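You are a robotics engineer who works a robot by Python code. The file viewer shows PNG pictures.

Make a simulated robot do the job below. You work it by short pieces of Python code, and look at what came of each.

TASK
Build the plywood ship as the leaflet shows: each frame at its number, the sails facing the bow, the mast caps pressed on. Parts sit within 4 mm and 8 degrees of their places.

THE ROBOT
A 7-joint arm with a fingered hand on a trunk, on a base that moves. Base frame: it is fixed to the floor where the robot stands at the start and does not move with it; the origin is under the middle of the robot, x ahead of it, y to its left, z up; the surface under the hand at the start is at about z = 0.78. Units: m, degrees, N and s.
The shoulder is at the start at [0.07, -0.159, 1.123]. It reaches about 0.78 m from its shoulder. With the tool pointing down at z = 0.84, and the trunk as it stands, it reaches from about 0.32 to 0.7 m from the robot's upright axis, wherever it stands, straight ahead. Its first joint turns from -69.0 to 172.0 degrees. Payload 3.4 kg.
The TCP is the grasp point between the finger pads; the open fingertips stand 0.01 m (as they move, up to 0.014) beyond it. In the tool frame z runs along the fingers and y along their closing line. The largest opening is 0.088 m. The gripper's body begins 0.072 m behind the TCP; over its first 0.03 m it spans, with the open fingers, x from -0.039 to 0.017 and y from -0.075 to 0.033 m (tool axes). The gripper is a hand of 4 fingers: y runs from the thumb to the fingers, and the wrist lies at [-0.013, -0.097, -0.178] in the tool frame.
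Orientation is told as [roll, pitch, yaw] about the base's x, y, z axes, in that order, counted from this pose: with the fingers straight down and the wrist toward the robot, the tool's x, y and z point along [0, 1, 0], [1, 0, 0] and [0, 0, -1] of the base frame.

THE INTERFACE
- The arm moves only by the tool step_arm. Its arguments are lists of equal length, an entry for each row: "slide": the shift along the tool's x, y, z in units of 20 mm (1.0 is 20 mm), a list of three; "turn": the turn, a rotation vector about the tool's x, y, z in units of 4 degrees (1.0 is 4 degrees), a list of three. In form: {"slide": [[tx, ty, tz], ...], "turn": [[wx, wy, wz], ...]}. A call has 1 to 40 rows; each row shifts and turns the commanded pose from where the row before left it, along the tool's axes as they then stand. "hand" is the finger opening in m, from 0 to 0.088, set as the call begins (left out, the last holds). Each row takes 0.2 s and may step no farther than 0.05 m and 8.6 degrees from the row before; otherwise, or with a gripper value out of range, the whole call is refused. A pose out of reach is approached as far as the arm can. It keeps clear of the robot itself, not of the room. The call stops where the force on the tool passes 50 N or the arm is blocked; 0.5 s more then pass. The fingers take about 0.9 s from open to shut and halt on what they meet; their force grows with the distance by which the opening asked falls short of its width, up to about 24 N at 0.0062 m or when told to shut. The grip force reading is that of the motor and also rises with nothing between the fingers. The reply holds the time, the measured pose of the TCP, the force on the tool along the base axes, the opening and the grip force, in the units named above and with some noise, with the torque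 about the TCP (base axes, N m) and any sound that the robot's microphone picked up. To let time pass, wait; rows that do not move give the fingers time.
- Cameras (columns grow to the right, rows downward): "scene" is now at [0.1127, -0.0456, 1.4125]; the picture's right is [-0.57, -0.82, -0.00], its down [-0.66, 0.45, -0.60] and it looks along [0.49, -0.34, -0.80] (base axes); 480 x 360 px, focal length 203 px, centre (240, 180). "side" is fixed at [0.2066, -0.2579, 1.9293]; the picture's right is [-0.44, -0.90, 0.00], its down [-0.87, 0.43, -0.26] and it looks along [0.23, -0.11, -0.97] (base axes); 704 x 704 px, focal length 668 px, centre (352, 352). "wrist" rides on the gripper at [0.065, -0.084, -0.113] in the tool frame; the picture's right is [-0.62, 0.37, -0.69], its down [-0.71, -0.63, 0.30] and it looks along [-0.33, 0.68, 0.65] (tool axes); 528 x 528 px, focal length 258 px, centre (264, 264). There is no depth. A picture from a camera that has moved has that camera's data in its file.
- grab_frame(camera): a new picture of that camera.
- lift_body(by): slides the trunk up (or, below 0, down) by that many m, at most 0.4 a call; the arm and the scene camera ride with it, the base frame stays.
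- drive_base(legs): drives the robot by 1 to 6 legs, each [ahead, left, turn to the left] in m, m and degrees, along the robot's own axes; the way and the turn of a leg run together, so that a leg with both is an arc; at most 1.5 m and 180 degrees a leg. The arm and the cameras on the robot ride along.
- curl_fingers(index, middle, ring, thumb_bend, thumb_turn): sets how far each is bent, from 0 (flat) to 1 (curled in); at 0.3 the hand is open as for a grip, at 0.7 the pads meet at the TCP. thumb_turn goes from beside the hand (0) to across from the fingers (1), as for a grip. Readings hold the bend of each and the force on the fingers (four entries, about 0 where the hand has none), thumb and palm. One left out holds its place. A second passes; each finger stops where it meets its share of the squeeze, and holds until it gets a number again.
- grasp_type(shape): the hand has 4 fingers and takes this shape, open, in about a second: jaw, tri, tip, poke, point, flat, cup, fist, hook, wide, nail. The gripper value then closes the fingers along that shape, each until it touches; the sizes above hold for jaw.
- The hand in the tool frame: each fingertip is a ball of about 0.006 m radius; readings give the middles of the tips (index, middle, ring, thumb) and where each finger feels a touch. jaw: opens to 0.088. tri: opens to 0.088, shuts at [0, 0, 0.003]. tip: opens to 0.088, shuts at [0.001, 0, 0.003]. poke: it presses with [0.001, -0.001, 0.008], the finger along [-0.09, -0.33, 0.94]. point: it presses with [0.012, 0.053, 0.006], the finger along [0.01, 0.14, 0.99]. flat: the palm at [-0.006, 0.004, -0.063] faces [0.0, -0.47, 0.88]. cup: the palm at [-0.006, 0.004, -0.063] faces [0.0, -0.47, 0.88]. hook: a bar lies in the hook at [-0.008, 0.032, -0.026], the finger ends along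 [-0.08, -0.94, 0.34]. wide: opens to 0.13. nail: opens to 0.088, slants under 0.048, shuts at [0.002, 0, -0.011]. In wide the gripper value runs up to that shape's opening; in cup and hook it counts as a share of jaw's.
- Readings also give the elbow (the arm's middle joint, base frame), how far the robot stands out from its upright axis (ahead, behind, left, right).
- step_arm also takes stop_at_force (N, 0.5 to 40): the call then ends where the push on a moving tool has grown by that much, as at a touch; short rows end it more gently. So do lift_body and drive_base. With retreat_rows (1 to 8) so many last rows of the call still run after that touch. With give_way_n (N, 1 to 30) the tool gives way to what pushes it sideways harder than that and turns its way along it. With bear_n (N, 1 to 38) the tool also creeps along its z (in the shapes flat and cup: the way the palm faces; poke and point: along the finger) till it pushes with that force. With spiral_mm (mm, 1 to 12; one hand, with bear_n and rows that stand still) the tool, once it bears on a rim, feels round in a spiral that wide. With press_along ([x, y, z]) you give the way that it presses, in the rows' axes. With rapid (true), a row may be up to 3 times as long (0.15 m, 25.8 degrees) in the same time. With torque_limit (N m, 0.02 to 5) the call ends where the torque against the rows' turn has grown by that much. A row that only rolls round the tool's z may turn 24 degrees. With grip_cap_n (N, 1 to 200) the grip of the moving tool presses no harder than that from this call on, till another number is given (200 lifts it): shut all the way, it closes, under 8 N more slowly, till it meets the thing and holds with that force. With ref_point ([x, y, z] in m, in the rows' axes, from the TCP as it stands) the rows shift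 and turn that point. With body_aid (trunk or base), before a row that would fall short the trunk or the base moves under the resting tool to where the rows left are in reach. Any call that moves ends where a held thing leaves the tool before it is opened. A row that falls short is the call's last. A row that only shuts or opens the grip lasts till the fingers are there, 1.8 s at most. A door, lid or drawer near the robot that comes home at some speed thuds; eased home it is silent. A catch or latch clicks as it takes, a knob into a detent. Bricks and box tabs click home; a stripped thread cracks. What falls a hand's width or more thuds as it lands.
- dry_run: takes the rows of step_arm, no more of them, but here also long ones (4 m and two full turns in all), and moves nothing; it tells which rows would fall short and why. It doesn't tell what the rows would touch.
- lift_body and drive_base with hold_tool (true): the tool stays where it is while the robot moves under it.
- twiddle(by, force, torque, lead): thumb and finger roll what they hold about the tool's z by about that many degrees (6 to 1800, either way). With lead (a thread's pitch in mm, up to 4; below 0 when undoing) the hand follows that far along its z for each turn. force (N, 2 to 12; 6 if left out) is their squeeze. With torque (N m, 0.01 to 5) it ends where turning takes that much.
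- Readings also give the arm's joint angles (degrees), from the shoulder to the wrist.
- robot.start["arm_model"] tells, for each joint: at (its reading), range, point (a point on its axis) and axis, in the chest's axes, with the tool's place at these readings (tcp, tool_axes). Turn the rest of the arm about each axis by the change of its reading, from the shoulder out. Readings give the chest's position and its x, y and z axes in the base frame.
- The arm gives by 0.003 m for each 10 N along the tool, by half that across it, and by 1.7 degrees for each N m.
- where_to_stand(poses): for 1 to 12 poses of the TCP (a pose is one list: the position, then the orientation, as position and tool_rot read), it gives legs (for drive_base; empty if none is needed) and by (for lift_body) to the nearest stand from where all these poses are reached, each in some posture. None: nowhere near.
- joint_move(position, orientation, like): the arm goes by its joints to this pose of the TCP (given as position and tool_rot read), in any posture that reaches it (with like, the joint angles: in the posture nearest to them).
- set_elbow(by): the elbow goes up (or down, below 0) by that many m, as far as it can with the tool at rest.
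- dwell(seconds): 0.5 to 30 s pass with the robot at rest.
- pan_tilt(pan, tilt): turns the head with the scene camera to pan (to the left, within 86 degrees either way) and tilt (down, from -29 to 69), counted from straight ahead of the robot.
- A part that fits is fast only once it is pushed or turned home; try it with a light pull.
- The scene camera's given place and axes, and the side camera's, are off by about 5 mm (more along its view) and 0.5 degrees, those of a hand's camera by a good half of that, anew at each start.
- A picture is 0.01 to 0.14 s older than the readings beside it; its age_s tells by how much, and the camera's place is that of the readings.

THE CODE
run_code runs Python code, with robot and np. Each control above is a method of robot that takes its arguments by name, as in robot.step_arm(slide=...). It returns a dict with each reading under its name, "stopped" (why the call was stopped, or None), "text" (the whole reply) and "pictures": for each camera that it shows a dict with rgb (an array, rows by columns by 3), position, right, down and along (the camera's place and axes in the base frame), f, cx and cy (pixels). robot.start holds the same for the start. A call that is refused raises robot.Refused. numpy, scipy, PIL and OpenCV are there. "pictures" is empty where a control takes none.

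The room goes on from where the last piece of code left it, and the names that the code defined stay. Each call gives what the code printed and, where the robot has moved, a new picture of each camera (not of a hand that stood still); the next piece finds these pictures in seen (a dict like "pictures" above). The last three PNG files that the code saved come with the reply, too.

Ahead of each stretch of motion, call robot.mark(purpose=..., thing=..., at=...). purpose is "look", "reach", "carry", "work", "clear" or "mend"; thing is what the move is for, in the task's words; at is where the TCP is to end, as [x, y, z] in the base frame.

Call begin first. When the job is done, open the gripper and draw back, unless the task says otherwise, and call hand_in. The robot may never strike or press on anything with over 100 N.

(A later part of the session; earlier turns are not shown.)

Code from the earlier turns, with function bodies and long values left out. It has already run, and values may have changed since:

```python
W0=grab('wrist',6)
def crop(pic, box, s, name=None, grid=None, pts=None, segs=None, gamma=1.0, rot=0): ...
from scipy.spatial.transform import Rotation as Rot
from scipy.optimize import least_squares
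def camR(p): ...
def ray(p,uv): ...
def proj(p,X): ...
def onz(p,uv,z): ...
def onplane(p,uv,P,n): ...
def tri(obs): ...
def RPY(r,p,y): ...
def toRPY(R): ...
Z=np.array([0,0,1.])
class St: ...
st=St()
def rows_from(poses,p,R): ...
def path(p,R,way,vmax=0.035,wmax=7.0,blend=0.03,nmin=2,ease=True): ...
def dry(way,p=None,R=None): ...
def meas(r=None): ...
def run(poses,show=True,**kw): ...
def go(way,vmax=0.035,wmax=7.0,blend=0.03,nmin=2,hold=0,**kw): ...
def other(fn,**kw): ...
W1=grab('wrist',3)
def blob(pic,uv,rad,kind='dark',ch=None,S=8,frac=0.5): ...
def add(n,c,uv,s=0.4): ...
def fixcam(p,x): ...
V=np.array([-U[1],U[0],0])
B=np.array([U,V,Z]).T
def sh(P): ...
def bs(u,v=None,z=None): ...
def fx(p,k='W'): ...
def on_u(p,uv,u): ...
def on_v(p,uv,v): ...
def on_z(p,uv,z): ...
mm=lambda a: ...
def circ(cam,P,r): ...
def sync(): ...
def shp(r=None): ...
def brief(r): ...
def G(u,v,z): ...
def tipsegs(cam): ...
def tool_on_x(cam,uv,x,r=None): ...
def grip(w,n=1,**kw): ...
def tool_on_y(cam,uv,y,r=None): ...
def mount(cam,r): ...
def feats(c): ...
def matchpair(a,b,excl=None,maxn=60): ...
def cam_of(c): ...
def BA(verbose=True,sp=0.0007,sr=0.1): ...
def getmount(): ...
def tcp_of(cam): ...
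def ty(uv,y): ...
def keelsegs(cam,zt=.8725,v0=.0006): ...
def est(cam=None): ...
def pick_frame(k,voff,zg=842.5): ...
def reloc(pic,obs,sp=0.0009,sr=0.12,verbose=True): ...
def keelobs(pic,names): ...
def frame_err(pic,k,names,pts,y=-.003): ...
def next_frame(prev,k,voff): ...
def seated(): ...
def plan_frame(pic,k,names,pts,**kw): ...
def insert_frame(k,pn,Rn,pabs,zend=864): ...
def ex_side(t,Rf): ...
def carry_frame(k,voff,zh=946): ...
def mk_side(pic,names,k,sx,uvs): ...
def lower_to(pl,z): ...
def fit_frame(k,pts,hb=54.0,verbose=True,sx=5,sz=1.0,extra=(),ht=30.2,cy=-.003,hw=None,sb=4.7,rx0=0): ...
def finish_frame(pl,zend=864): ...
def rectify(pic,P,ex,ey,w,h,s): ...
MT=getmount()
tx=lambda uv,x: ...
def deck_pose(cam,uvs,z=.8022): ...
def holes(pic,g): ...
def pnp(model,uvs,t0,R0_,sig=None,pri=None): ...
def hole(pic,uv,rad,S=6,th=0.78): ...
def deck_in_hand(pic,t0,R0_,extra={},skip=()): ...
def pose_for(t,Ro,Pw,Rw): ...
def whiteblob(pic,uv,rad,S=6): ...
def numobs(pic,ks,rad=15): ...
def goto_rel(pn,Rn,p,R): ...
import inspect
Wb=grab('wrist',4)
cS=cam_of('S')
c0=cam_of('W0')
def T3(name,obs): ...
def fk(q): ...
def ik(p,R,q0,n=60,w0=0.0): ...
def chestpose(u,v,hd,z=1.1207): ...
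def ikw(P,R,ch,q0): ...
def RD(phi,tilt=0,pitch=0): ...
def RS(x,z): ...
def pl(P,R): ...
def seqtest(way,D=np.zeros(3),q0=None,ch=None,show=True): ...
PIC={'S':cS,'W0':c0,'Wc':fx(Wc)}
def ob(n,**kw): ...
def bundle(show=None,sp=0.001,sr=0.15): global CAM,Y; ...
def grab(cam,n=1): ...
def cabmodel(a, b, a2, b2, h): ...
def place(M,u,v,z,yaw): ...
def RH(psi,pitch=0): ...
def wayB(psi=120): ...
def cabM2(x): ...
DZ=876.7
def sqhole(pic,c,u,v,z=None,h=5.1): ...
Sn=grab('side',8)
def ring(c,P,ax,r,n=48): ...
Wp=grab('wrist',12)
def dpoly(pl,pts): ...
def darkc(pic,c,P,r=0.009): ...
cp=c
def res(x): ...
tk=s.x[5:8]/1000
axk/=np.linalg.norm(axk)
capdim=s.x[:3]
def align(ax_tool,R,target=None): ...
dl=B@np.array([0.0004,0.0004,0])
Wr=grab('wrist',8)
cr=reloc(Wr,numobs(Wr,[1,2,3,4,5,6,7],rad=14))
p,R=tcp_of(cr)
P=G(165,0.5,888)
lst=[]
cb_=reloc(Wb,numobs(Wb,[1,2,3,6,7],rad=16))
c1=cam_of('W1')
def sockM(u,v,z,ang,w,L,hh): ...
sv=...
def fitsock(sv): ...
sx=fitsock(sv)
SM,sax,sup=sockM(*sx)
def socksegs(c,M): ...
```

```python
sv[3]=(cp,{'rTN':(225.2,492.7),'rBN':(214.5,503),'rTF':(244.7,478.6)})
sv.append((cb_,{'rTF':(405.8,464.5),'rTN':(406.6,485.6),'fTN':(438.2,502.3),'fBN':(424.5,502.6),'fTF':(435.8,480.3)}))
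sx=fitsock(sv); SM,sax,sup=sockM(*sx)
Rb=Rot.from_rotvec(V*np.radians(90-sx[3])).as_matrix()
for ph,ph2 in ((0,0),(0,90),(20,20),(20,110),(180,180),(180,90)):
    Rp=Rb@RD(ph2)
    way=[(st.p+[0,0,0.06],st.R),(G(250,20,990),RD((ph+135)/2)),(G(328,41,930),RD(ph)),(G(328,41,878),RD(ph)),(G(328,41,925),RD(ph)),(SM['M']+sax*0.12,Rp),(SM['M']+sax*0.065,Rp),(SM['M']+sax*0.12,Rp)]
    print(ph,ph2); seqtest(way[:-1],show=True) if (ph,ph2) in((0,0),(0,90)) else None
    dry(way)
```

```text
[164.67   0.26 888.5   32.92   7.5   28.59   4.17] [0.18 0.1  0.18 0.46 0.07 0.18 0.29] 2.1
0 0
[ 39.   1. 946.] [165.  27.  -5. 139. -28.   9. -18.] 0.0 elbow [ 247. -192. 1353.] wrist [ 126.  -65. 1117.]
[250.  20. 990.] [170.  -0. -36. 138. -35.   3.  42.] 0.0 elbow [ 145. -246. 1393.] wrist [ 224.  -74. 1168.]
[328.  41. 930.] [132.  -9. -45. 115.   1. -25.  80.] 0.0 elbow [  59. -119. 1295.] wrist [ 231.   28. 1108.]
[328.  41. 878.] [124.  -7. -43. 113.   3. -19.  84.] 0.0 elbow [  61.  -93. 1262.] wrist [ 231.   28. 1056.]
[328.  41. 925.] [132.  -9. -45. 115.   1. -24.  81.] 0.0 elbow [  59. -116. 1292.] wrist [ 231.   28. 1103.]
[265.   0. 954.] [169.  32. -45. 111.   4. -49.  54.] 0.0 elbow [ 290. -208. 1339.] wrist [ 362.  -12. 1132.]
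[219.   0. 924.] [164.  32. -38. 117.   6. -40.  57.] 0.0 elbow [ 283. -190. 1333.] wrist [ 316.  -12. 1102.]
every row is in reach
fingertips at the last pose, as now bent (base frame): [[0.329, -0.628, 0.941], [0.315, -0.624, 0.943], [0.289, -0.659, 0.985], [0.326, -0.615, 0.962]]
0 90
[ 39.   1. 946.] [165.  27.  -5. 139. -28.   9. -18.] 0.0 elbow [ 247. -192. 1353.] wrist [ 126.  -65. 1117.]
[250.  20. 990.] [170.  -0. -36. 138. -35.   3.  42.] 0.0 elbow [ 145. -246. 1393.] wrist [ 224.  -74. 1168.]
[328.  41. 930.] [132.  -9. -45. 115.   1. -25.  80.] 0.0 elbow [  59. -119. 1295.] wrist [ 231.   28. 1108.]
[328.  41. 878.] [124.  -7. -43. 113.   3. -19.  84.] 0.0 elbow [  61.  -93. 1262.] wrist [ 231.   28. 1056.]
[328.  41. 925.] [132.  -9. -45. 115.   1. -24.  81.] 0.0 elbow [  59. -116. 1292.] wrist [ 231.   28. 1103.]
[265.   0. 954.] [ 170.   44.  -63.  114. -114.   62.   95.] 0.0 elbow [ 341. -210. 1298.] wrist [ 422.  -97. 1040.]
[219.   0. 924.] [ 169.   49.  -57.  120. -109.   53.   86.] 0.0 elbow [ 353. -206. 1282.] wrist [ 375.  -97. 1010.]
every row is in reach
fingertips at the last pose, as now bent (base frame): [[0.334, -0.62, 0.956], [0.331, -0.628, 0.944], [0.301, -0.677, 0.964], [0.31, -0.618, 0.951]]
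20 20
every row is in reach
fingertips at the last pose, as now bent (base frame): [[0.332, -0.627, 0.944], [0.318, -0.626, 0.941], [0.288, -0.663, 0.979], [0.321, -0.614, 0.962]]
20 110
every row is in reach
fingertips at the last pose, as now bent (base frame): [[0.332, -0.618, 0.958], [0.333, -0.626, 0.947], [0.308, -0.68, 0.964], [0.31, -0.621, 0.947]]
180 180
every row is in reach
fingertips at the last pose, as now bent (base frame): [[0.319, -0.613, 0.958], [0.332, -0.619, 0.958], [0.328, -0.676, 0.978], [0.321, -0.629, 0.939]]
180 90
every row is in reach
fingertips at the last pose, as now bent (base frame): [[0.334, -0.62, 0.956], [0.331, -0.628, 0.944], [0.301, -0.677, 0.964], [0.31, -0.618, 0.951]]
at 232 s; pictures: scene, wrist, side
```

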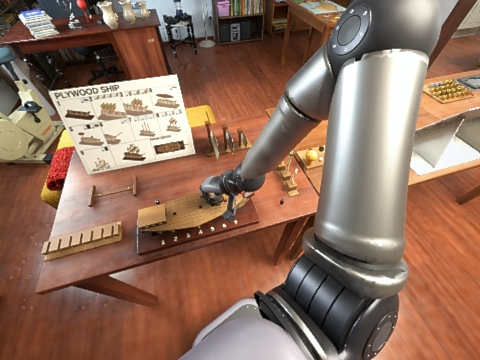

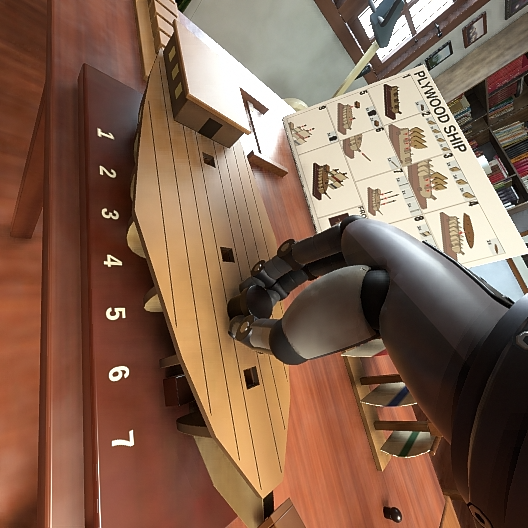

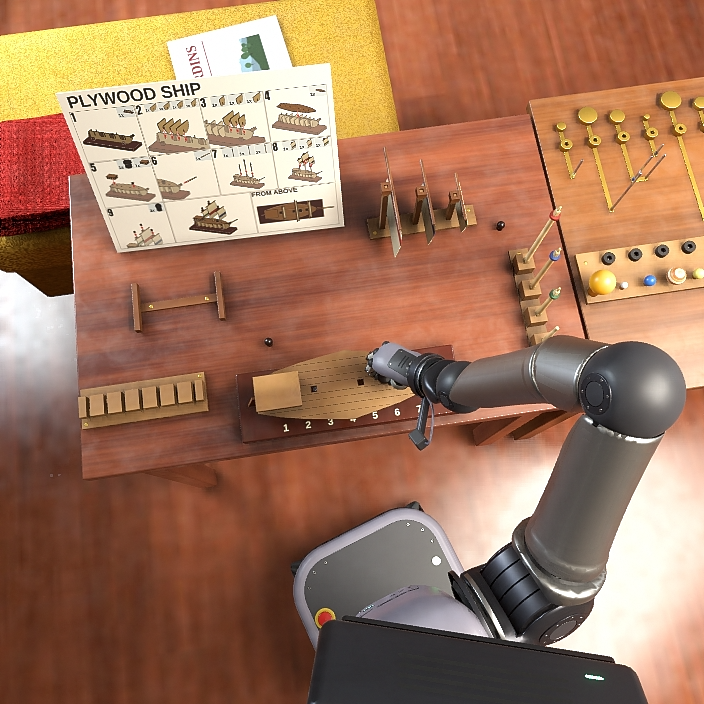

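```python
for r,_,_ in st.log:
    if r.get('shape')=='tri':
        f=np.array(r['fingertips'])*1000
        print(r['t'],'w',r['gripper_width'],'g',r['grasp_force'],r['finger forces'][:2],r['finger forces'][4],'I',f[0].round(1),'M',f[1].round(1),'T',f[3].round(1),r['bend'])
```

```text
0.99, 0.65, 1.0]
31.7 w 0.0126 g 0.1 [0.0, 0.0] 0.0 I [ 7.  11.5  3.2] M [-8.3 12.2  3.3] T [  0.2 -11.9   1.8] [0.65, 0.65, 0.95, 0.64, 1.0]
33.3 w 0.0126 g 0.1 [0.0, 0.0] 0.0 I [ 7.  11.5  3.2] M [-8.3 12.2  3.3] T [  0.2 -11.9   1.8] [0.65, 0.65, 0.95, 0.64, 1.0]
35.1 w 0.0 g 23.9 [13.1, 10.2] 21.9 I [7.  4.6 3.8] M [-8.1  4.9  3.2] T [ 0.  -6.   2.3] [0.7, 0.7, 0.99, 0.69, 1.0]
39.5 w 0.0 g 24.0 [12.1, 10.3] 22.5 I [7.  4.6 3.8] M [-8.1  4.9  3.2] T [ 0.  -6.   2.3] [0.7, 0.71, 1.0, 0.69, 1.0]
43.1 w 0.0 g 24.4 [12.4, 11.1] 23.0 I [7.  4.6 3.8] M [-4.1  5.8  3.1] T [ 1.6 -7.1  1.5] [0.7, 0.7, 1.0, 0.69, 1.0]
44.2 w 0.0126 g 0.0 [0.1, 0.0] 0.0 I [ 6.9 12.2  3.8] M [-6.  11.4  2.5] T [  0.  -12.7   2.1] [0.64, 0.65, 0.97, 0.64, 1.0]
46.9 w 0.0133 g 0.1 [0.1, 0.0] 0.0 I [ 6.9 12.2  3.8] M [-7.2 11.4  2.7] T [  0.  -12.7   2.1] [0.64, 0.65, 0.95, 0.64, 1.0]
48.4 w 0.0133 g 0.1 [0.0, 0.0] 0.0 I [ 6.9 12.2  3.8] M [-7.2 11.4  2.7] T [  0.  -12.7   2.1] [0.64, 0.65, 0.95, 0.64, 1.0]
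49.6 w 0.0009 g 23.8 [11.8, 9.5] 20.6 I [8.4 4.9 3.3] M [-8.5  4.8  2.2] T [-0.2 -7.5  1.8] [0.7, 0.7, 0.97, 0.69, 1.0]
52.9 w 0.0007 g 23.7 [12.4, 10.1] 22.5 I [7.4 5.5 3. ] M [-9.   4.8  2.5] T [-0.2 -7.5  1.8] [0.7, 0.71, 1.0, 0.69, 1.0]
56.8 w 0.0007 g 24.1 [13.1, 10.8] 23.6 I [7.4 5.5 3. ] M [-9.   4.8  2.5] T [-0.7 -5.6  1.8] [0.7, 0.71, 1.0, 0.69, 1.0]
58.2 w 0.012 g 0.0 [0.0, 0.0] 0.0 I [ 6.4 11.7  4.2] M [-7.9 10.6  3.2] T [  0.3 -11.7   2.4] [0.64, 0.65, 0.96, 0.65, 1.0]
62.1 w 0.012 g 0.1 [0.1, 0.1] 0.0 I [ 6.4 11.7  4.2] M [-7.9 10.6  3.2] T [  0.3 -11.7   2.4] [0.64, 0.65, 0.95, 0.64, 1.0]
63.6 w 0.012 g 0.0 [0.1, 0.0] 0.0 I [ 6.4 11.7  4.2] M [-7.9 10.6  3.2] T [  0.3 -11.7   2.4] [0.64, 0.65, 0.95, 0.64, 1.0]
64.8 w 0.0011 g 23.6 [12.0, 10.2] 21.5 I [7.2 5.4 3.9] M [-7.9  4.6  3.7] T [ 0.1 -6.1  2. ] [0.7, 0.7, 0.97, 0.69, 1.0]
69.5 w 0.0002 g 24.6 [12.2, 11.2] 23.4 I [8.2 4.4 3. ] M [-7.8  6.1  2.5] T [ 0.1 -6.1  2. ] [0.7, 0.7, 1.0, 0.69, 1.0]
71.4 w 0.0001 g 24.2 [11.1, 12.4] 23.4 I [7.7 3.4 1.2] M [-5.8  6.6  2.6] T [-0.9 -6.5  1.9] [0.71, 0.7, 1.0, 0.69, 1.0]
72.6 w 0.0003 g 24.1 [12.7, 10.4] 23.1 I [8.1 4.  3.3] M [-6.5  6.6  3.1] T [-0.3 -7.1  1.8] [0.71, 0.7, 1.0, 0.69, 1.0]
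76.7 w 0.0003 g 24.1 [13.3, 10.5] 23.6 I [8.1 4.  3.3] M [-7.5  5.2  2.3] T [ 1.1 -6.9  2. ] [0.71, 0.71, 1.0, 0.69, 1.0]
78.2 w 0.0128 g 0.0 [0.0, 0.0] 0.1 I [ 6.7 12.2  2.6] M [-6.7 12.2  3.1] T [ -0.6 -12.9   2. ] [0.65, 0.65, 0.96, 0.65, 1.0]
81.7 w 0.013 g 0.0 [0.0, 0.0] 0.1 I [ 6.7 12.2  2.6] M [-6.7 12.2  3.1] T [ -0.5 -12.1   1.8] [0.65, 0.65, 0.95, 0.65, 1.0]
83.2 w 0.013 g 0.1 [0.0, 0.0] 0.0 I [ 6.7 12.2  2.6] M [-6.7 12.2  3.1] T [ -0.5 -12.1   1.8] [0.65, 0.65, 0.95, 0.65, 1.0]
84.5 w 0.0026 g 23.2 [11.8, 10.3] 21.8 I [7.9 6.5 3.2] M [-9.2  6.9  2.2] T [ 0.5 -4.9  2.4] [0.7, 0.7, 0.97, 0.7, 1.0]
88.6 w 0.001 g 23.5 [8.2, 12.8] 21.1 I [7.9 4.9 1.2] M [-5.7  8.4  4.2] T [-3.5 -4.4  1.3] [0.71, 0.67, 1.0, 0.7, 1.0]
90.4 w 0.0013 g 24.5 [11.4, 9.8] 21.2 I [6.3 7.5 2.6] M [-7.8  5.2  2.4] T [ 0.9 -5.1  1.5] [0.69, 0.71, 1.0, 0.7, 1.0]
92.2 w 0.0008 g 23.9 [11.5, 10.4] 21.8 I [7.9 6.8 2.8] M [-7.1  6.1  3.5] T [ 0.9 -5.1  1.5] [0.69, 0.7, 1.0, 0.7, 1.0]
95.3 w 0.0021 g 24.0 [13.1, 10.1] 22.4 I [7.  6.7 2.3] M [-8.1  5.1  1.4] T [ 0.5 -4.6  2.6] [0.7, 0.7, 1.0, 0.7, 1.0]
96.7 w 0.0022 g 24.3 [13.0, 10.0] 22.7 I [7.  6.7 2.3] M [-8.   6.2  1.9] T [ 0.5 -4.6  2.6] [0.7, 0.7, 1.0, 0.7, 1.0]
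97.6 w 0.0022 g 23.7 [12.3, 10.3] 22.6 I [7.  6.7 2.3] M [-8.   6.2  1.9] T [ 0.5 -4.6  2.6] [0.7, 0.7, 1.0, 0.7, 1.0]
100.9 w 0.0023 g 24.1 [11.7, 9.8] 22.4 I [5.5 6.2 2.1] M [-8.   6.2  1.9] T [-1.2 -5.3  1.6] [0.7, 0.7, 1.0, 0.7, 1.0]
102.3 w 0.0131 g 0.1 [0.0, 0.1] 0.0 I [ 6.8 11.8  2.1] M [-8.1 12.   3.2] T [  0.5 -12.3   2.3] [0.66, 0.65, 0.97, 0.64, 1.0]
106.0 w 0.0134 g 0.0 [0.1, 0.1] 0.0 I [ 6.8 11.8  2.1] M [-8.1 12.   3.2] T [  0.5 -12.3   2.3] [0.65, 0.65, 0.95, 0.64, 1.0]
107.5 w 0.0134 g 0.1 [0.0, 0.0] 0.0 I [ 6.8 11.8  2.1] M [-8.1 12.   3.2] T [  0.5 -12.3   2.3] [0.65, 0.65, 0.95, 0.64, 1.0]
108.8 w 0.0018 g 24.5 [10.3, 11.0] 21.0 I [8.  6.9 3.7] M [-7.4  5.2  2.9] T [-0.5 -5.2  1.5] [0.7, 0.7, 0.97, 0.7, 1.0]
113.0 w 0.001 g 24.4 [11.8, 11.8] 23.5 I [9.  6.3 3. ] M [-9.4  6.   3.3] T [-0.5 -5.2  1.5] [0.7, 0.7, 1.0, 0.7, 1.0]
116.0 w 0.0019 g 23.7 [10.9, 11.3] 22.3 I [4.9 5.8 3.5] M [-9.4  6.   3.3] T [-1.8 -5.4  1.6] [0.7, 0.7, 1.0, 0.7, 1.0]
119.5 w 0.0013 g 23.7 [11.6, 10.9] 21.5 I [4.9 5.8 3.5] M [-9.4  6.   3.3] T [-2.4 -4.8  2.3] [0.7, 0.7, 1.0, 0.7, 1.0]
121.0 w 0.0123 g 0.0 [0.0, 0.1] 0.0 I [ 6.5 10.8  2.7] M [-8.5 11.6  2.8] T [  0.4 -11.7   2.3] [0.65, 0.65, 0.96, 0.64, 1.0]
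125.5 w 0.0129 g 0.0 [0.0, 0.0] 0.0 I [ 6.7 12.3  3.4] M [-7.6 11.2  3. ] T [  0.1 -13.3   2.1] [0.65, 0.65, 0.95, 0.64, 1.0]
126.9 w 0.0129 g 0.0 [0.1, 0.0] 0.0 I [ 6.7 12.3  3.4] M [-7.6 11.2  3. ] T [  0.1 -13.3   2.1] [0.65, 0.65, 0.95, 0.64, 1.0]
129.0 w 0.0001 g 24.3 [14.0, 11.5] 23.2 I [10.9  3.8  2.6] M [-7.3  3.6  3.3] T [ 1.4 -6.8  2.1] [0.7, 0.71, 1.0, 0.69, 1.0]
134.9 w 0.0001 g 24.8 [11.7, 11.7] 23.4 I [7.8 6.3 3.1] M [-7.5  3.2  2.3] T [ 1.4 -6.8  2.1] [0.7, 0.71, 1.0, 0.69, 1.0]
137.3 w 0.0002 g 24.4 [10.5, 12.5] 22.6 I [4.5 6.7 2.9] M [-7.2  3.8  3. ] T [-0.7 -5.7  1.7] [0.7, 0.71, 1.0, 0.69, 1.0]
138.6 w 0.0001 g 23.8 [7.9, 13.8] 21.6 I [4.9 3.2 1.5] M [-6.7  4.7  3.6] T [-2.4 -6.8  1.4] [0.71, 0.7, 1.0, 0.68, 1.0]
139.6 w 0.0011 g 9.4 [3.2, 6.5] 9.7 I [7.1 5.1 3.1] M [-6.5  4.6  3.3] T [-0.9 -8.3  1.9] [0.7, 0.71, 1.0, 0.69, 1.0]
141.1 w 0.0003 g 8.7 [3.6, 5.1] 8.8 I [7.1 5.1 3.1] M [-8.1  3.4  2.7] T [-0.6 -7.9  3.4] [0.7, 0.71, 1.0, 0.7, 1.0]
144.4 w 0.0003 g 9.0 [3.7, 5.1] 8.7 I [7.1 5.1 3.1] M [-8.1  3.4  2.7] T [-0.6 -7.9  3.4] [0.7, 0.71, 1.0, 0.7, 1.0]
145.7 w 0.0156 g 0.1 [0.0, 0.0] 0.0 I [ 6.8 11.9  2.9] M [-8.1 12.4  2.4] T [ -0.2 -13.9   1.8] [0.64, 0.64, 0.96, 0.63, 1.0]
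150.9 w 0.0827 g 0.0 [0.1, 0.0] 0.0 I [ 8.2 48.8  3.3] M [-7.  50.4  4.1] T [ -0.5 -51.1   1.1] [0.3, 0.3, 0.95, 0.34, 0.97]
188.2 w 0.0883 g 0.0 [0.0, 0.1] 0.1 I [ 7.2 51.6  1.7] M [-7.1 51.2  3.2] T [  2.2 -50.9   0.5] [0.29, 0.29, 0.92, 0.28, 0.97]
190.9 w 0.0874 g 0.1 [0.1, 0.0] 0.0 I [ 7.6 48.9  2.3] M [-6.3 49.1  3.3] T [ -0.1 -49.6   0.9] [0.3, 0.3, 0.95, 0.29, 0.97]
194.0 w 0.0874 g 0.1 [0.0, 0.0] 0.0 I [ 7.6 48.9  2.3] M [-6.3 49.1  3.3] T [ -0.1 -49.6   0.9] [0.3, 0.3, 0.95, 0.29, 0.97]
195.1 w 0.0874 g 0.0 [0.0, 0.0] 0.0 I [ 7.6 48.9  2.3] M [-6.3 49.1  3.3] T [ -0.1 -49.6   0.9] [0.3, 0.3, 0.95, 0.29, 0.97]
196.4 w 0.0735 g 9.0 [2.5, 4.0] 6.3 I [ 7.  41.4  4. ] M [-7.6 37.2  2.8] T [ -0.5 -41.6   2.5] [0.37, 0.41, 0.98, 0.36, 0.99]
199.6 w 0.0729 g 9.4 [2.1, 4.7] 7.1 I [ 6.5 41.4  4.4] M [-7.6 37.2  2.8] T [ -1.  -40.1   3.8] [0.37, 0.41, 1.0, 0.36, 0.99]
205.3 w 0.0719 g 8.8 [2.5, 4.4] 6.6 I [ 7.6 38.5  4.3] M [-7.4 38.5  4.6] T [  0.4 -40.9   3.2] [0.39, 0.41, 1.0, 0.36, 0.99]
206.4 w 0.0719 g 9.2 [2.3, 4.3] 6.6 I [ 7.6 38.5  4.3] M [-7.4 38.5  4.6] T [  0.4 -40.9   3.2] [0.39, 0.41, 1.0, 0.36, 0.99]
209.1 w 0.0719 g 9.0 [2.3, 4.5] 6.4 I [ 7.6 38.5  4.3] M [-7.4 38.5  4.6] T [  0.3 -39.7   3.1] [0.39, 0.41, 1.0, 0.36, 0.99]
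215.6 w 0.0813 g 0.1 [0.0, 0.1] 0.1 I [ 6.8 50.7  2.4] M [-6.6 50.2  3.4] T [ -0.3 -50.2   1.5] [0.3, 0.3, 0.95, 0.34, 0.97]
223.4 w 0.0339 g 0.0 [0.1, 0.0] 0.1 I [ 7.4 23.3  2.2] M [-7.  23.3  2.8] T [ -0.3 -23.5   2.5] [0.54, 0.55, 0.95, 0.54, 1.0]
224.6 w 0.0339 g 0.0 [0.0, 0.0] 0.0 I [ 7.4 23.3  2.2] M [-7.  23.3  2.8] T [ -0.3 -23.5   2.5] [0.54, 0.55, 0.95, 0.54, 1.0]
226.1 w 0.0129 g 6.3 [3.6, 1.6] 5.4 I [ 6.9 11.   3.8] M [-7.7 10.7  2.5] T [ -0.4 -14.    2.2] [0.65, 0.66, 0.96, 0.63, 1.0]
229.1 w 0.0119 g 6.4 [4.1, 1.8] 5.2 I [8.3 9.9 2.6] M [-8.8  9.1  2. ] T [ -1.5 -14.3   2.2] [0.65, 0.68, 1.0, 0.63, 1.0]
230.3 w 0.0127 g 6.3 [4.4, 1.9] 5.2 I [ 6.7 11.3  2.8] M [-8.8  9.1  2. ] T [  0.6 -13.7   2.3] [0.65, 0.68, 1.0, 0.63, 1.0]
232.5 w 0.0109 g 7.3 [5.0, 3.1] 6.2 I [ 6.8 10.3  4.3] M [-7.   9.1  3.4] T [  0.6 -13.7   2.3] [0.66, 0.68, 1.0, 0.63, 1.0]
at 232 s; pictures: none, as the robot has not moved
```

```python
robot.mark(purpose='clear',thing='capstan',at=(st.p+[0,0,0.04]).tolist())
p0=st.p.copy(); R0=st.R.copy()
way=[(p0+[0,0,0.002],R0),(p0+[0,0,0.04],RD(133))]
run([(p0,R0),(p0+[0,0,0.001],R0)]+path(p0+[0,0,0.001],R0,way[1:],vmax=0.025),hand=0.034)
Ws=grab('wrist',6)
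robot.mark(purpose='reach',thing='bowsprit',at=G(327.8,40.5,880).tolist())
way=[(G(90,5,955),RD(118)),(G(300,33,965),RD(25)),(G(327.8,40.5,935),RD(0)),(G(327.8,40.5,910),RD(0))]
dry(way)
go(way,vmax=0.04,wmax=8,blend=[0.03,0.04,0.015],hold=1,hand=0.024)
Wt=grab('wrist',10); St=grab('side',8)
crop(Wt,(0,0,528,528),2,'a.png',grid=50)
cs_=reloc(Ws,numobs(Ws,[1,2,3,4,5,6,7],rad=14))
crop(Ws,(170,280,270,360),10,'b.png',grid=10,gamma=0.6,segs=[ring(cs_,G(38.05,0.6,DZ),Z,.009),ring(cs_,G(38.05,0.6,DZ+18.1),Z,.0106)])
```

```text
t 235.5 stop None | ship [ 38.8   1.9 924.5] rot [1.0, -3.8, 52.1] err [ 0.2  0.7 -1.8] F [ 0.3  0.2 -0.2] M [ 0.01 -0.03 -0.01] w 0.0335 g 0.1 ff [0.1, 0.1, 0.0, 0.1, 0.1, 0.0]
every row is in reach
fingertips at the last pose, as now bent (base frame): [[0.353, -0.717, 0.906], [0.339, -0.719, 0.906], [0.319, -0.69, 0.954], [0.338, -0.672, 0.903]]
t 241.6 stop None | ship [328.7  41.  908.9] rot [1.2, -3.9, -80.9] err [ 0.9  0.5 -1.1] F [-1.2 -0.2  0.3] M [-0.01 -0.   -0.01] w 0.0238 g 0.1 ff [0.0, 0.0, 0.0, 0.0, 0.0, 0.1]
reloc shift [0.  0.7 0.7] [ 0.11 -0.01 -0.14] res [[0.7, 0.7], [-8.9, -5.3], [-10.9, -1.3], [0.5, 0.4], [0.4, 0.3], [0.4, 0.1], [0.2, 0.2]]
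at 242 s; pictures: scene, wrist, side, a.png, b.png
```

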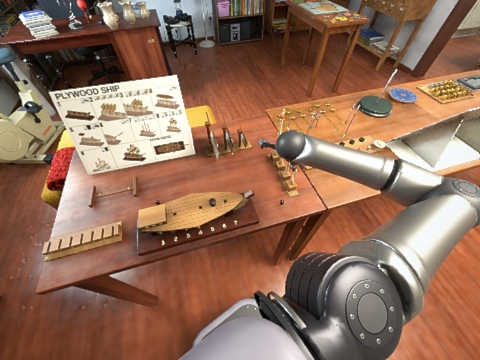

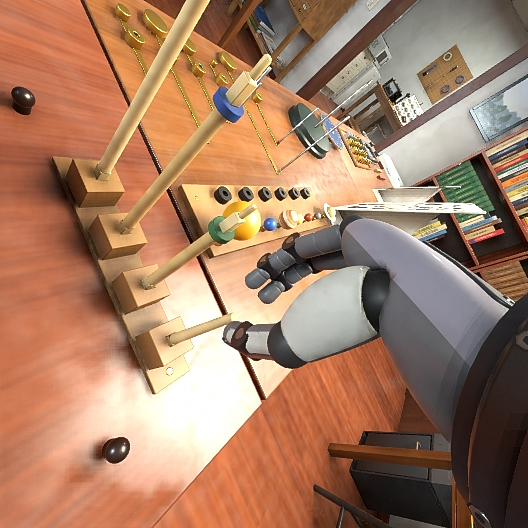

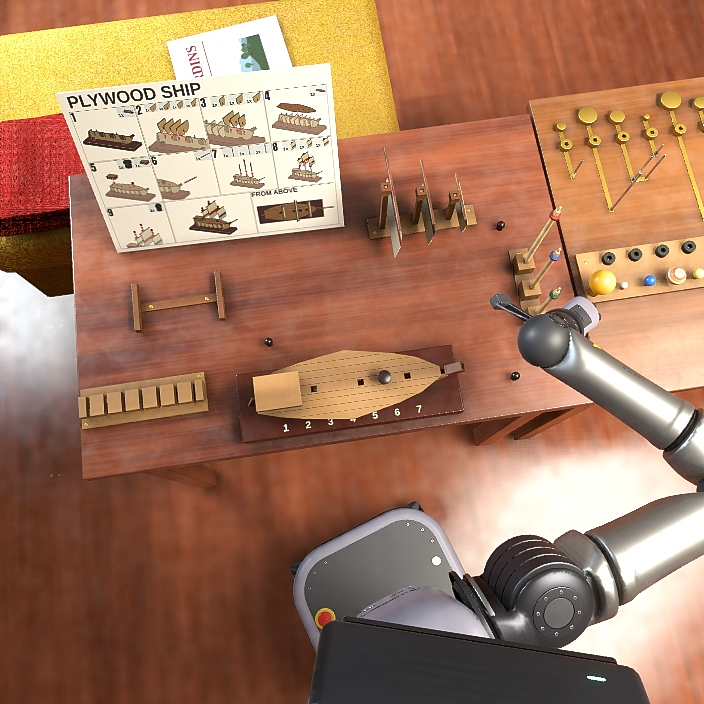

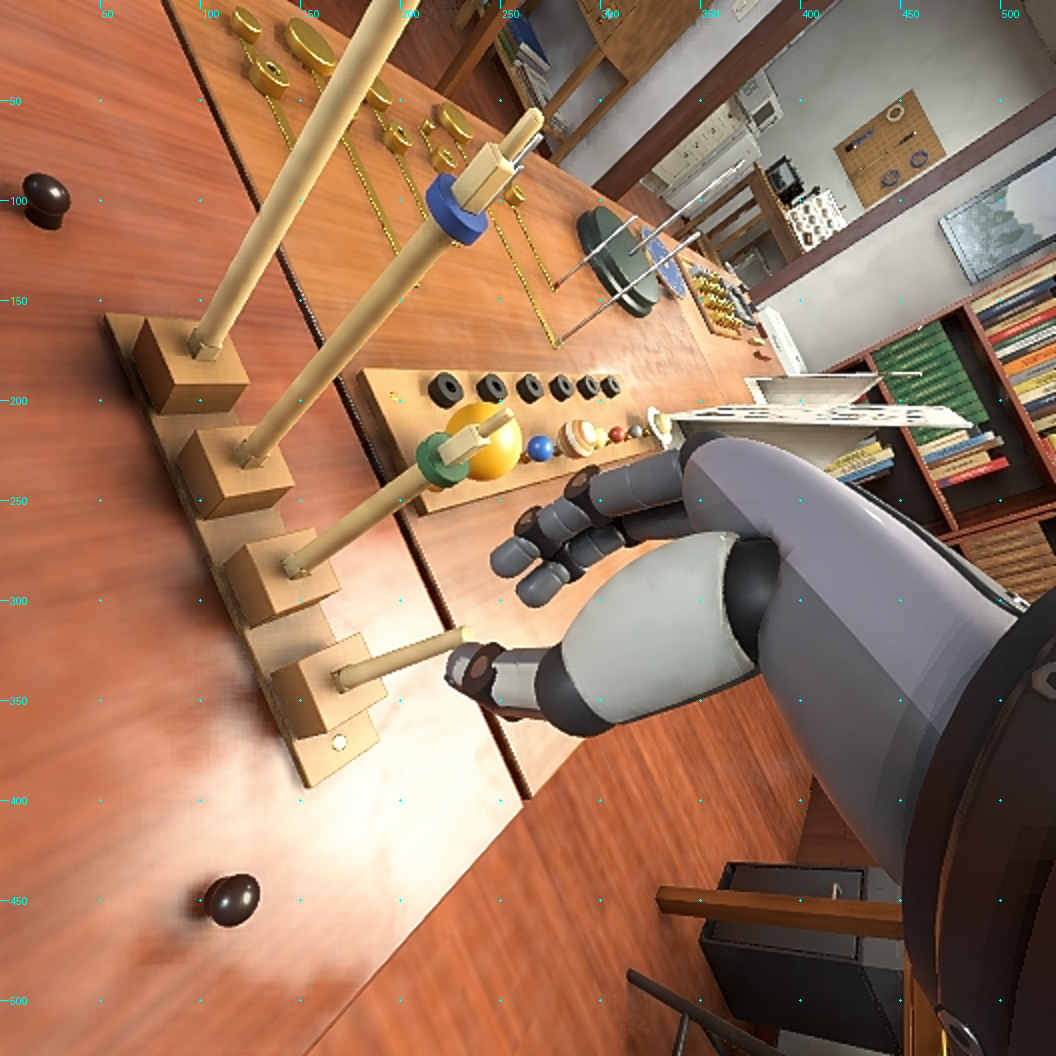

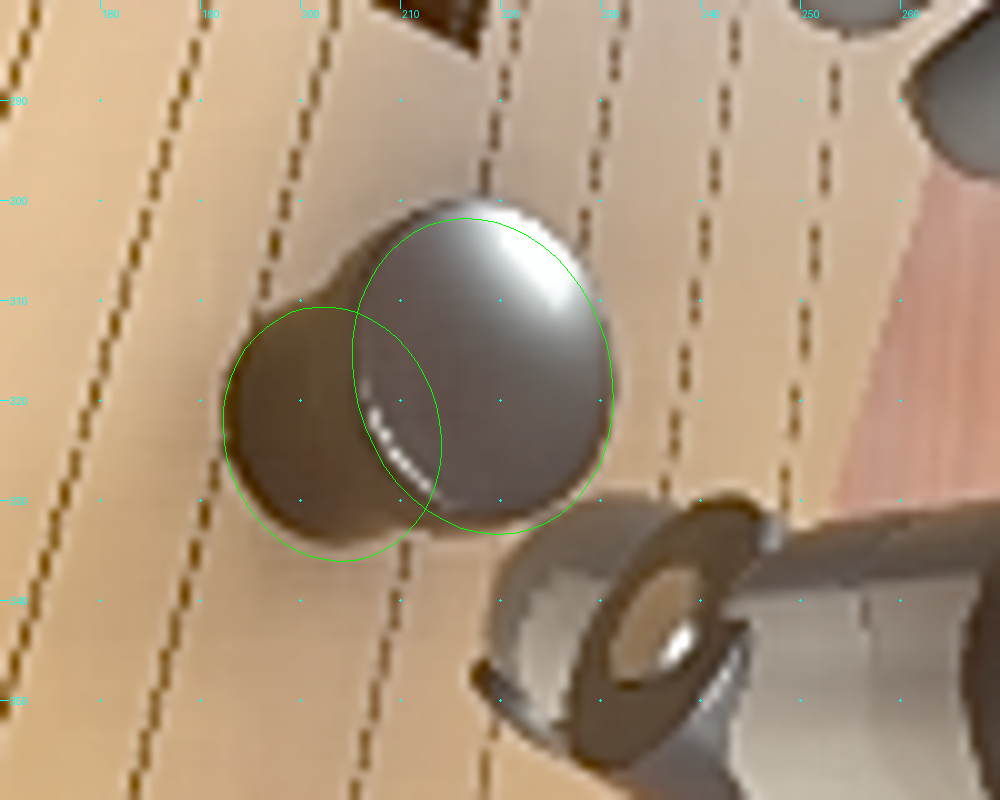

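```python
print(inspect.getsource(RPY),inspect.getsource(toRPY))
R0=np.array([[0,1,0],[1,0,0],[0,0,-1.]]); print(toRPY(st.R),st.last['joint angles'],mm(sh(st.last['elbow'])))
crop(Wt,(130,300,250,400),9,'a.png',grid=10,gamma=1.0)
crop(Wt,(60,145,180,315),6,'b.png',grid=10,gamma=1.0)
crop(Wt,(195,45,285,255),5,'c.png',grid=10,gamma=1.0)
```

```text
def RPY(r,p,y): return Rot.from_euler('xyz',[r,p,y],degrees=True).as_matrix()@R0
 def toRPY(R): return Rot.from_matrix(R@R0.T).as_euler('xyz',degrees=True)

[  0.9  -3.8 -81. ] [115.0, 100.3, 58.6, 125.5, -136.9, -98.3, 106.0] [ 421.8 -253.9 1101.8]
at 242 s; pictures: a.png, b.png, c.png
```

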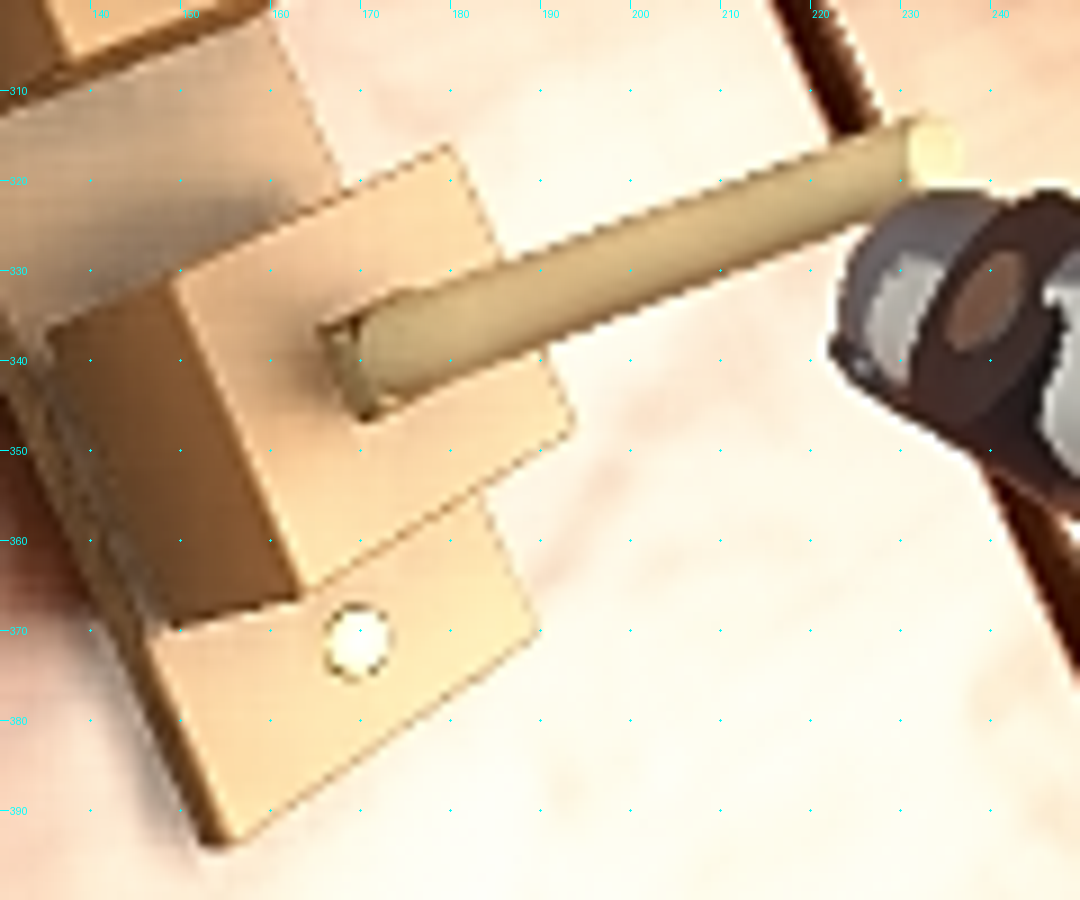

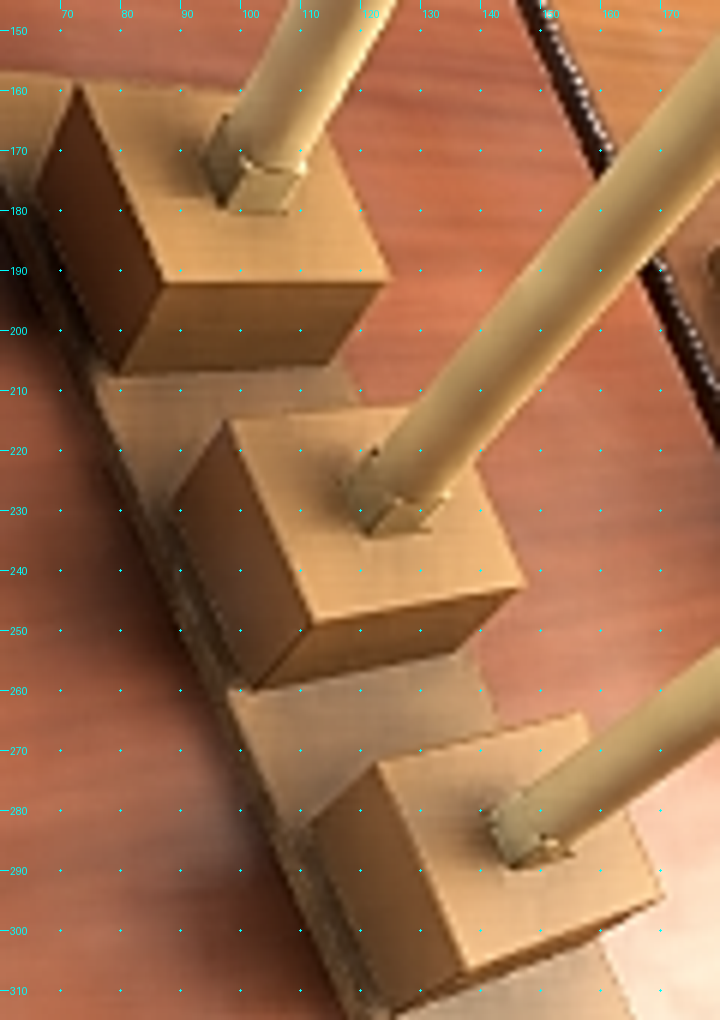

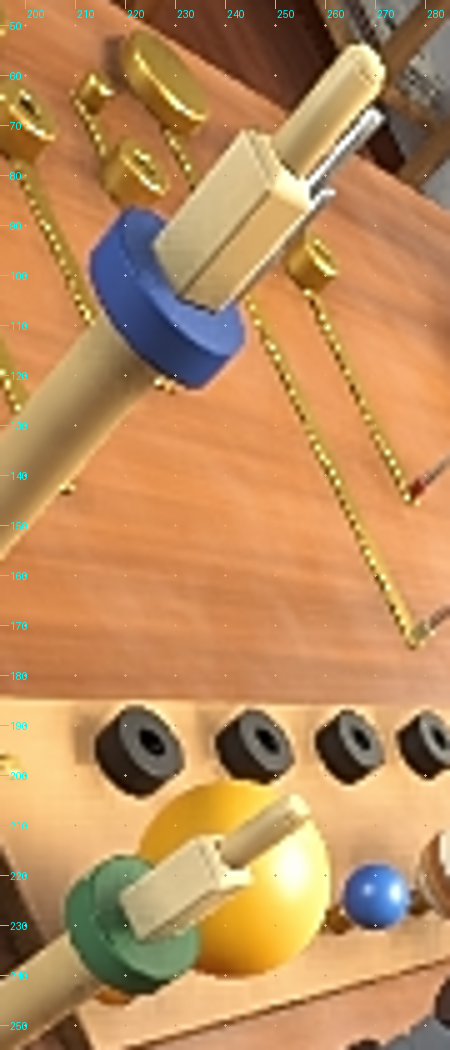

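```python
PIC['Wt']=fx(Wt)
ob('bstop',S=(557.2,328),W0=(223.3,411.6),Wt=(233.7,316.6)); ob('screwH2',S=(543.2,358.7),W0=(176.2,419.4),Wt=(169.6,371.2))
ob('gtop',Wt=(254.6,205.9)); ob('btop',Wt=(267.8,57.8)); ob('cap3',S=(515.7,375.7),W0=(146.8,403.3),Wt=(117.2,449.6)); ob('cap2',Wt=(22.8,96.5))
ob('blk1',S=(533.3,349.5),Wt=(163.8,366.5)); ob('blk2',S=(554,347.5),Wt=(194,347.3))
ob('rb1',Wn=(317.2,378),Wt=(72.7,158.7)); ob('rb2',Wn=(310,420),Wt=(87.5,192)); ob('rb3',Wn=(333.5,436.5),Wt=(125,192))
ob('bb1',Wn=(304,454.3),Wt=(98,215),Wc=(265.8,395.3)); ob('bb2',Wn=(293,515.3),Wt=(112.3,248.5),Wc=(261.7,423.3))
bundle(show=['bstop','screwH2','gtop','btop','cap3','cap2','blk1','blk2','rb1','rb2','rb3','bb1','bb2'])
ct=CAM['Wt']; p,R=tcp_of(ct); print('tcp',mm(sh(p)),toRPY(R))
zb=np.mean([Y[k][2] for k in('rb1','rb2','bb1','bb2')])
for n,uv in (('blk',(149,331.3)),('blk',(179.6,315.8)),('blk',(194,347.3)),('blk',(163.8,366.5)),('foot',(165.2,336.4)),('foot',(170.3,346.7)),('gfoot',(140.8,281.5)),('gfoot',(145,289.7)),('gfoot',(153.8,287.8)),('bfoot',(116.5,226)),('bfoot',(121,234.3)),('bfoot',(131.5,233.5)),('rfoot',(93,172)),('rfoot',(96.7,180)),('rfoot',(107.5,180.3))): print(n,mm(on_z(ct,uv,zb)))
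def width(c,a,b,P):
    "diameter from two silhouette pixels across a rod near P"
    d=np.linalg.norm(P-c['position']); return 1000*d*np.arccos(ray(c,a)[1]@ray(c,b)[1])
print('dia',width(ct,(180,331.4),(183.3,341.4),G(328,41,826)),width(ct,(205,322.3),(208,331.6),G(328,41,858)),width(ct,(226,314.6),(228.5,323.5),G(328,41,883)))
```

```text
Wc [-1.  -0.3  0.7] [ 0.21 -0.06 -0.05]
Wd [-0.4  0.  -0.1] [ 0.   -0.02 -0.01]
Wn [-0.9  0.  -0. ] [ 0.01 -0.05  0.03]
Wh [-1.4  0.9  0.8] [ 0.09  0.09 -0.01]
Wo [-0.6 -0.6 -0.5] [ 0.   -0.06 -0.05]
Wt [-1.4 -0.1 -0.4] [ 0.08 -0.04  0.  ]
cap2 [302.3 274.6 795.1] {'S': [-0.5, 0.0], 'W0': [-0.0, 0.2], 'Wc': [-0.1, 0.1], 'Wd': [-0.0, 0.0], 'Wh': [0.7, -0.0], 'Wt': [-0.0, 0.0]}
gtop [328.   90.7 941.8] {'S': [0.2, 0.1], 'W0': [-0.0, -0.0], 'Wc': [0.2, 0.0], 'Wt': [-0.2, 0.0]}
btop [326.8 140.4 981.8] {'S': [-0.0, -0.0], 'Wc': [-0.2, 0.0], 'Wt': [0.1, -0.0]}
bstop [327.5  40.4 892.3] {'S': [0.2, -0.0], 'W0': [0.2, -0.1], 'Wt': [-0.1, 0.1]}
screwH2 [327.8  15.4 787.4] {'S': [-0.1, 0.0], 'W0': [-0.1, -0.0], 'Wt': [0.1, -0.1]}
cap3 [271.1  -9.2 794.8] {'S': [-0.4, 0.1], 'W0': [-0.0, -0.1], 'Wt': [0.1, -0.0]}
blk1 [308.1  26.5 822.7] {'S': [2.8, -0.5], 'Wt': [-0.2, 0.2]}
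blk2 [341.3  26.2 815.2] {'S': [-0.1, 0.2], 'Wt': [0.0, -0.1]}
rb1 [311.1 204.7 813.6] {'Wn': [0.0, -0.0], 'Wt': [-0.0, 0.0]}
rb2 [311.6 175.2 813.4] {'Wn': [-0.1, 0.0], 'Wt': [0.0, -0.1]}
rb3 [341.7 175.5 813.2] {'Wn': [-0.1, 0.1], 'Wt': [0.0, -0.2]}
bb1 [312.3 155.1 812.9] {'Wn': [-0.1, -0.1], 'Wt': [-0.0, -0.1], 'Wc': [0.2, 0.7]}
bb2 [312.  125.3 813.3] {'Wn': [0.1, 0.1], 'Wt': [0.0, 0.2], 'Wc': [-0.2, -0.8]}
tcp [328.4  41.8 907.7] [  1.1523  -3.9299 -80.7301]
blk [312.9  54.4 813.3]
blk [341.9  55.6 813.3]
blk [342.4  25.9 813.3]
blk [312.6  25.2 813.3]
foot [323.   45.3 813.3]
foot [323.5  36.1 813.3]
gfoot [322.5  93.9 813.3]
gfoot [323.   86.4 813.3]
gfoot [330.5  85.7 813.3]
bfoot [322.3 143.9 813.3]
bfoot [323.  136.3 813.3]
bfoot [331.6 135.8 813.3]
rfoot [322.2 193.8 813.3]
rfoot [322.4 186.3 813.3]
rfoot [330.9 186.4 813.3]
dia 8.192190902886312 6.882156322551538 5.954326233484211
at 242 s; pictures: none, as the robot has not moved
```

```python
r=other('grasp_type',shape='tip'); print(r['fingertips'])
Rn=RD(27); pn=G(327.5,40.4,861)-Rn@np.array([0.0005,0,0])
a,A=goto_rel(pn,Rn,p,R)
r=go([(a+[0,0,0.040],A),(a,A)],vmax=0.014,blend=0.01,hold=1,hand=0.020)
print(r['fingertips'],r['joint angles'])
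Wu=grab('wrist',10)
crop(Wu,(160,245,330,385),6.5,'a.png',grid=10,gamma=0.9)
```

```text
t 242.5 stop None | ship [328.7  40.9 908.8] rot [1.2, -3.8, -80.8] err [ 0.9  0.4 -1.2] F [ 0.2 -0.2 -0.7] M [ 0.    0.02 -0.01] w 0.0792 g 0.1 ff [0.1, 0.0, 0.1, 0.1, 0.1, 0.1]
[[0.0023, 0.0467, 0.0029], [-0.0074, -0.0031, -0.0378], [-0.0212, -0.0055, -0.0456], [-0.0001, -0.0476, 0.0024]]
t 244.7 stop None | ship [327.4  38.7 860.6] rot [0.1, 0.4, -81.0] err [ 0.2  0.1 -2.7] F [ 0.1 -0.1 -0.7] M [ 0.03 -0.01  0.01] w 0.0194 g 0.1 ff [0.1, 0.1, 0.0, 0.0, 0.1, 0.0]
[[0.001, 0.0099, 0.0023], [-0.0073, -0.0026, -0.0398], [-0.0214, -0.0057, -0.0483], [0.0006, -0.0126, 0.0009]] [112.2, 98.5, 53.2, 121.6, -135.7, -90.8, 109.4]
at 245 s; pictures: scene, wrist, side, a.png
```

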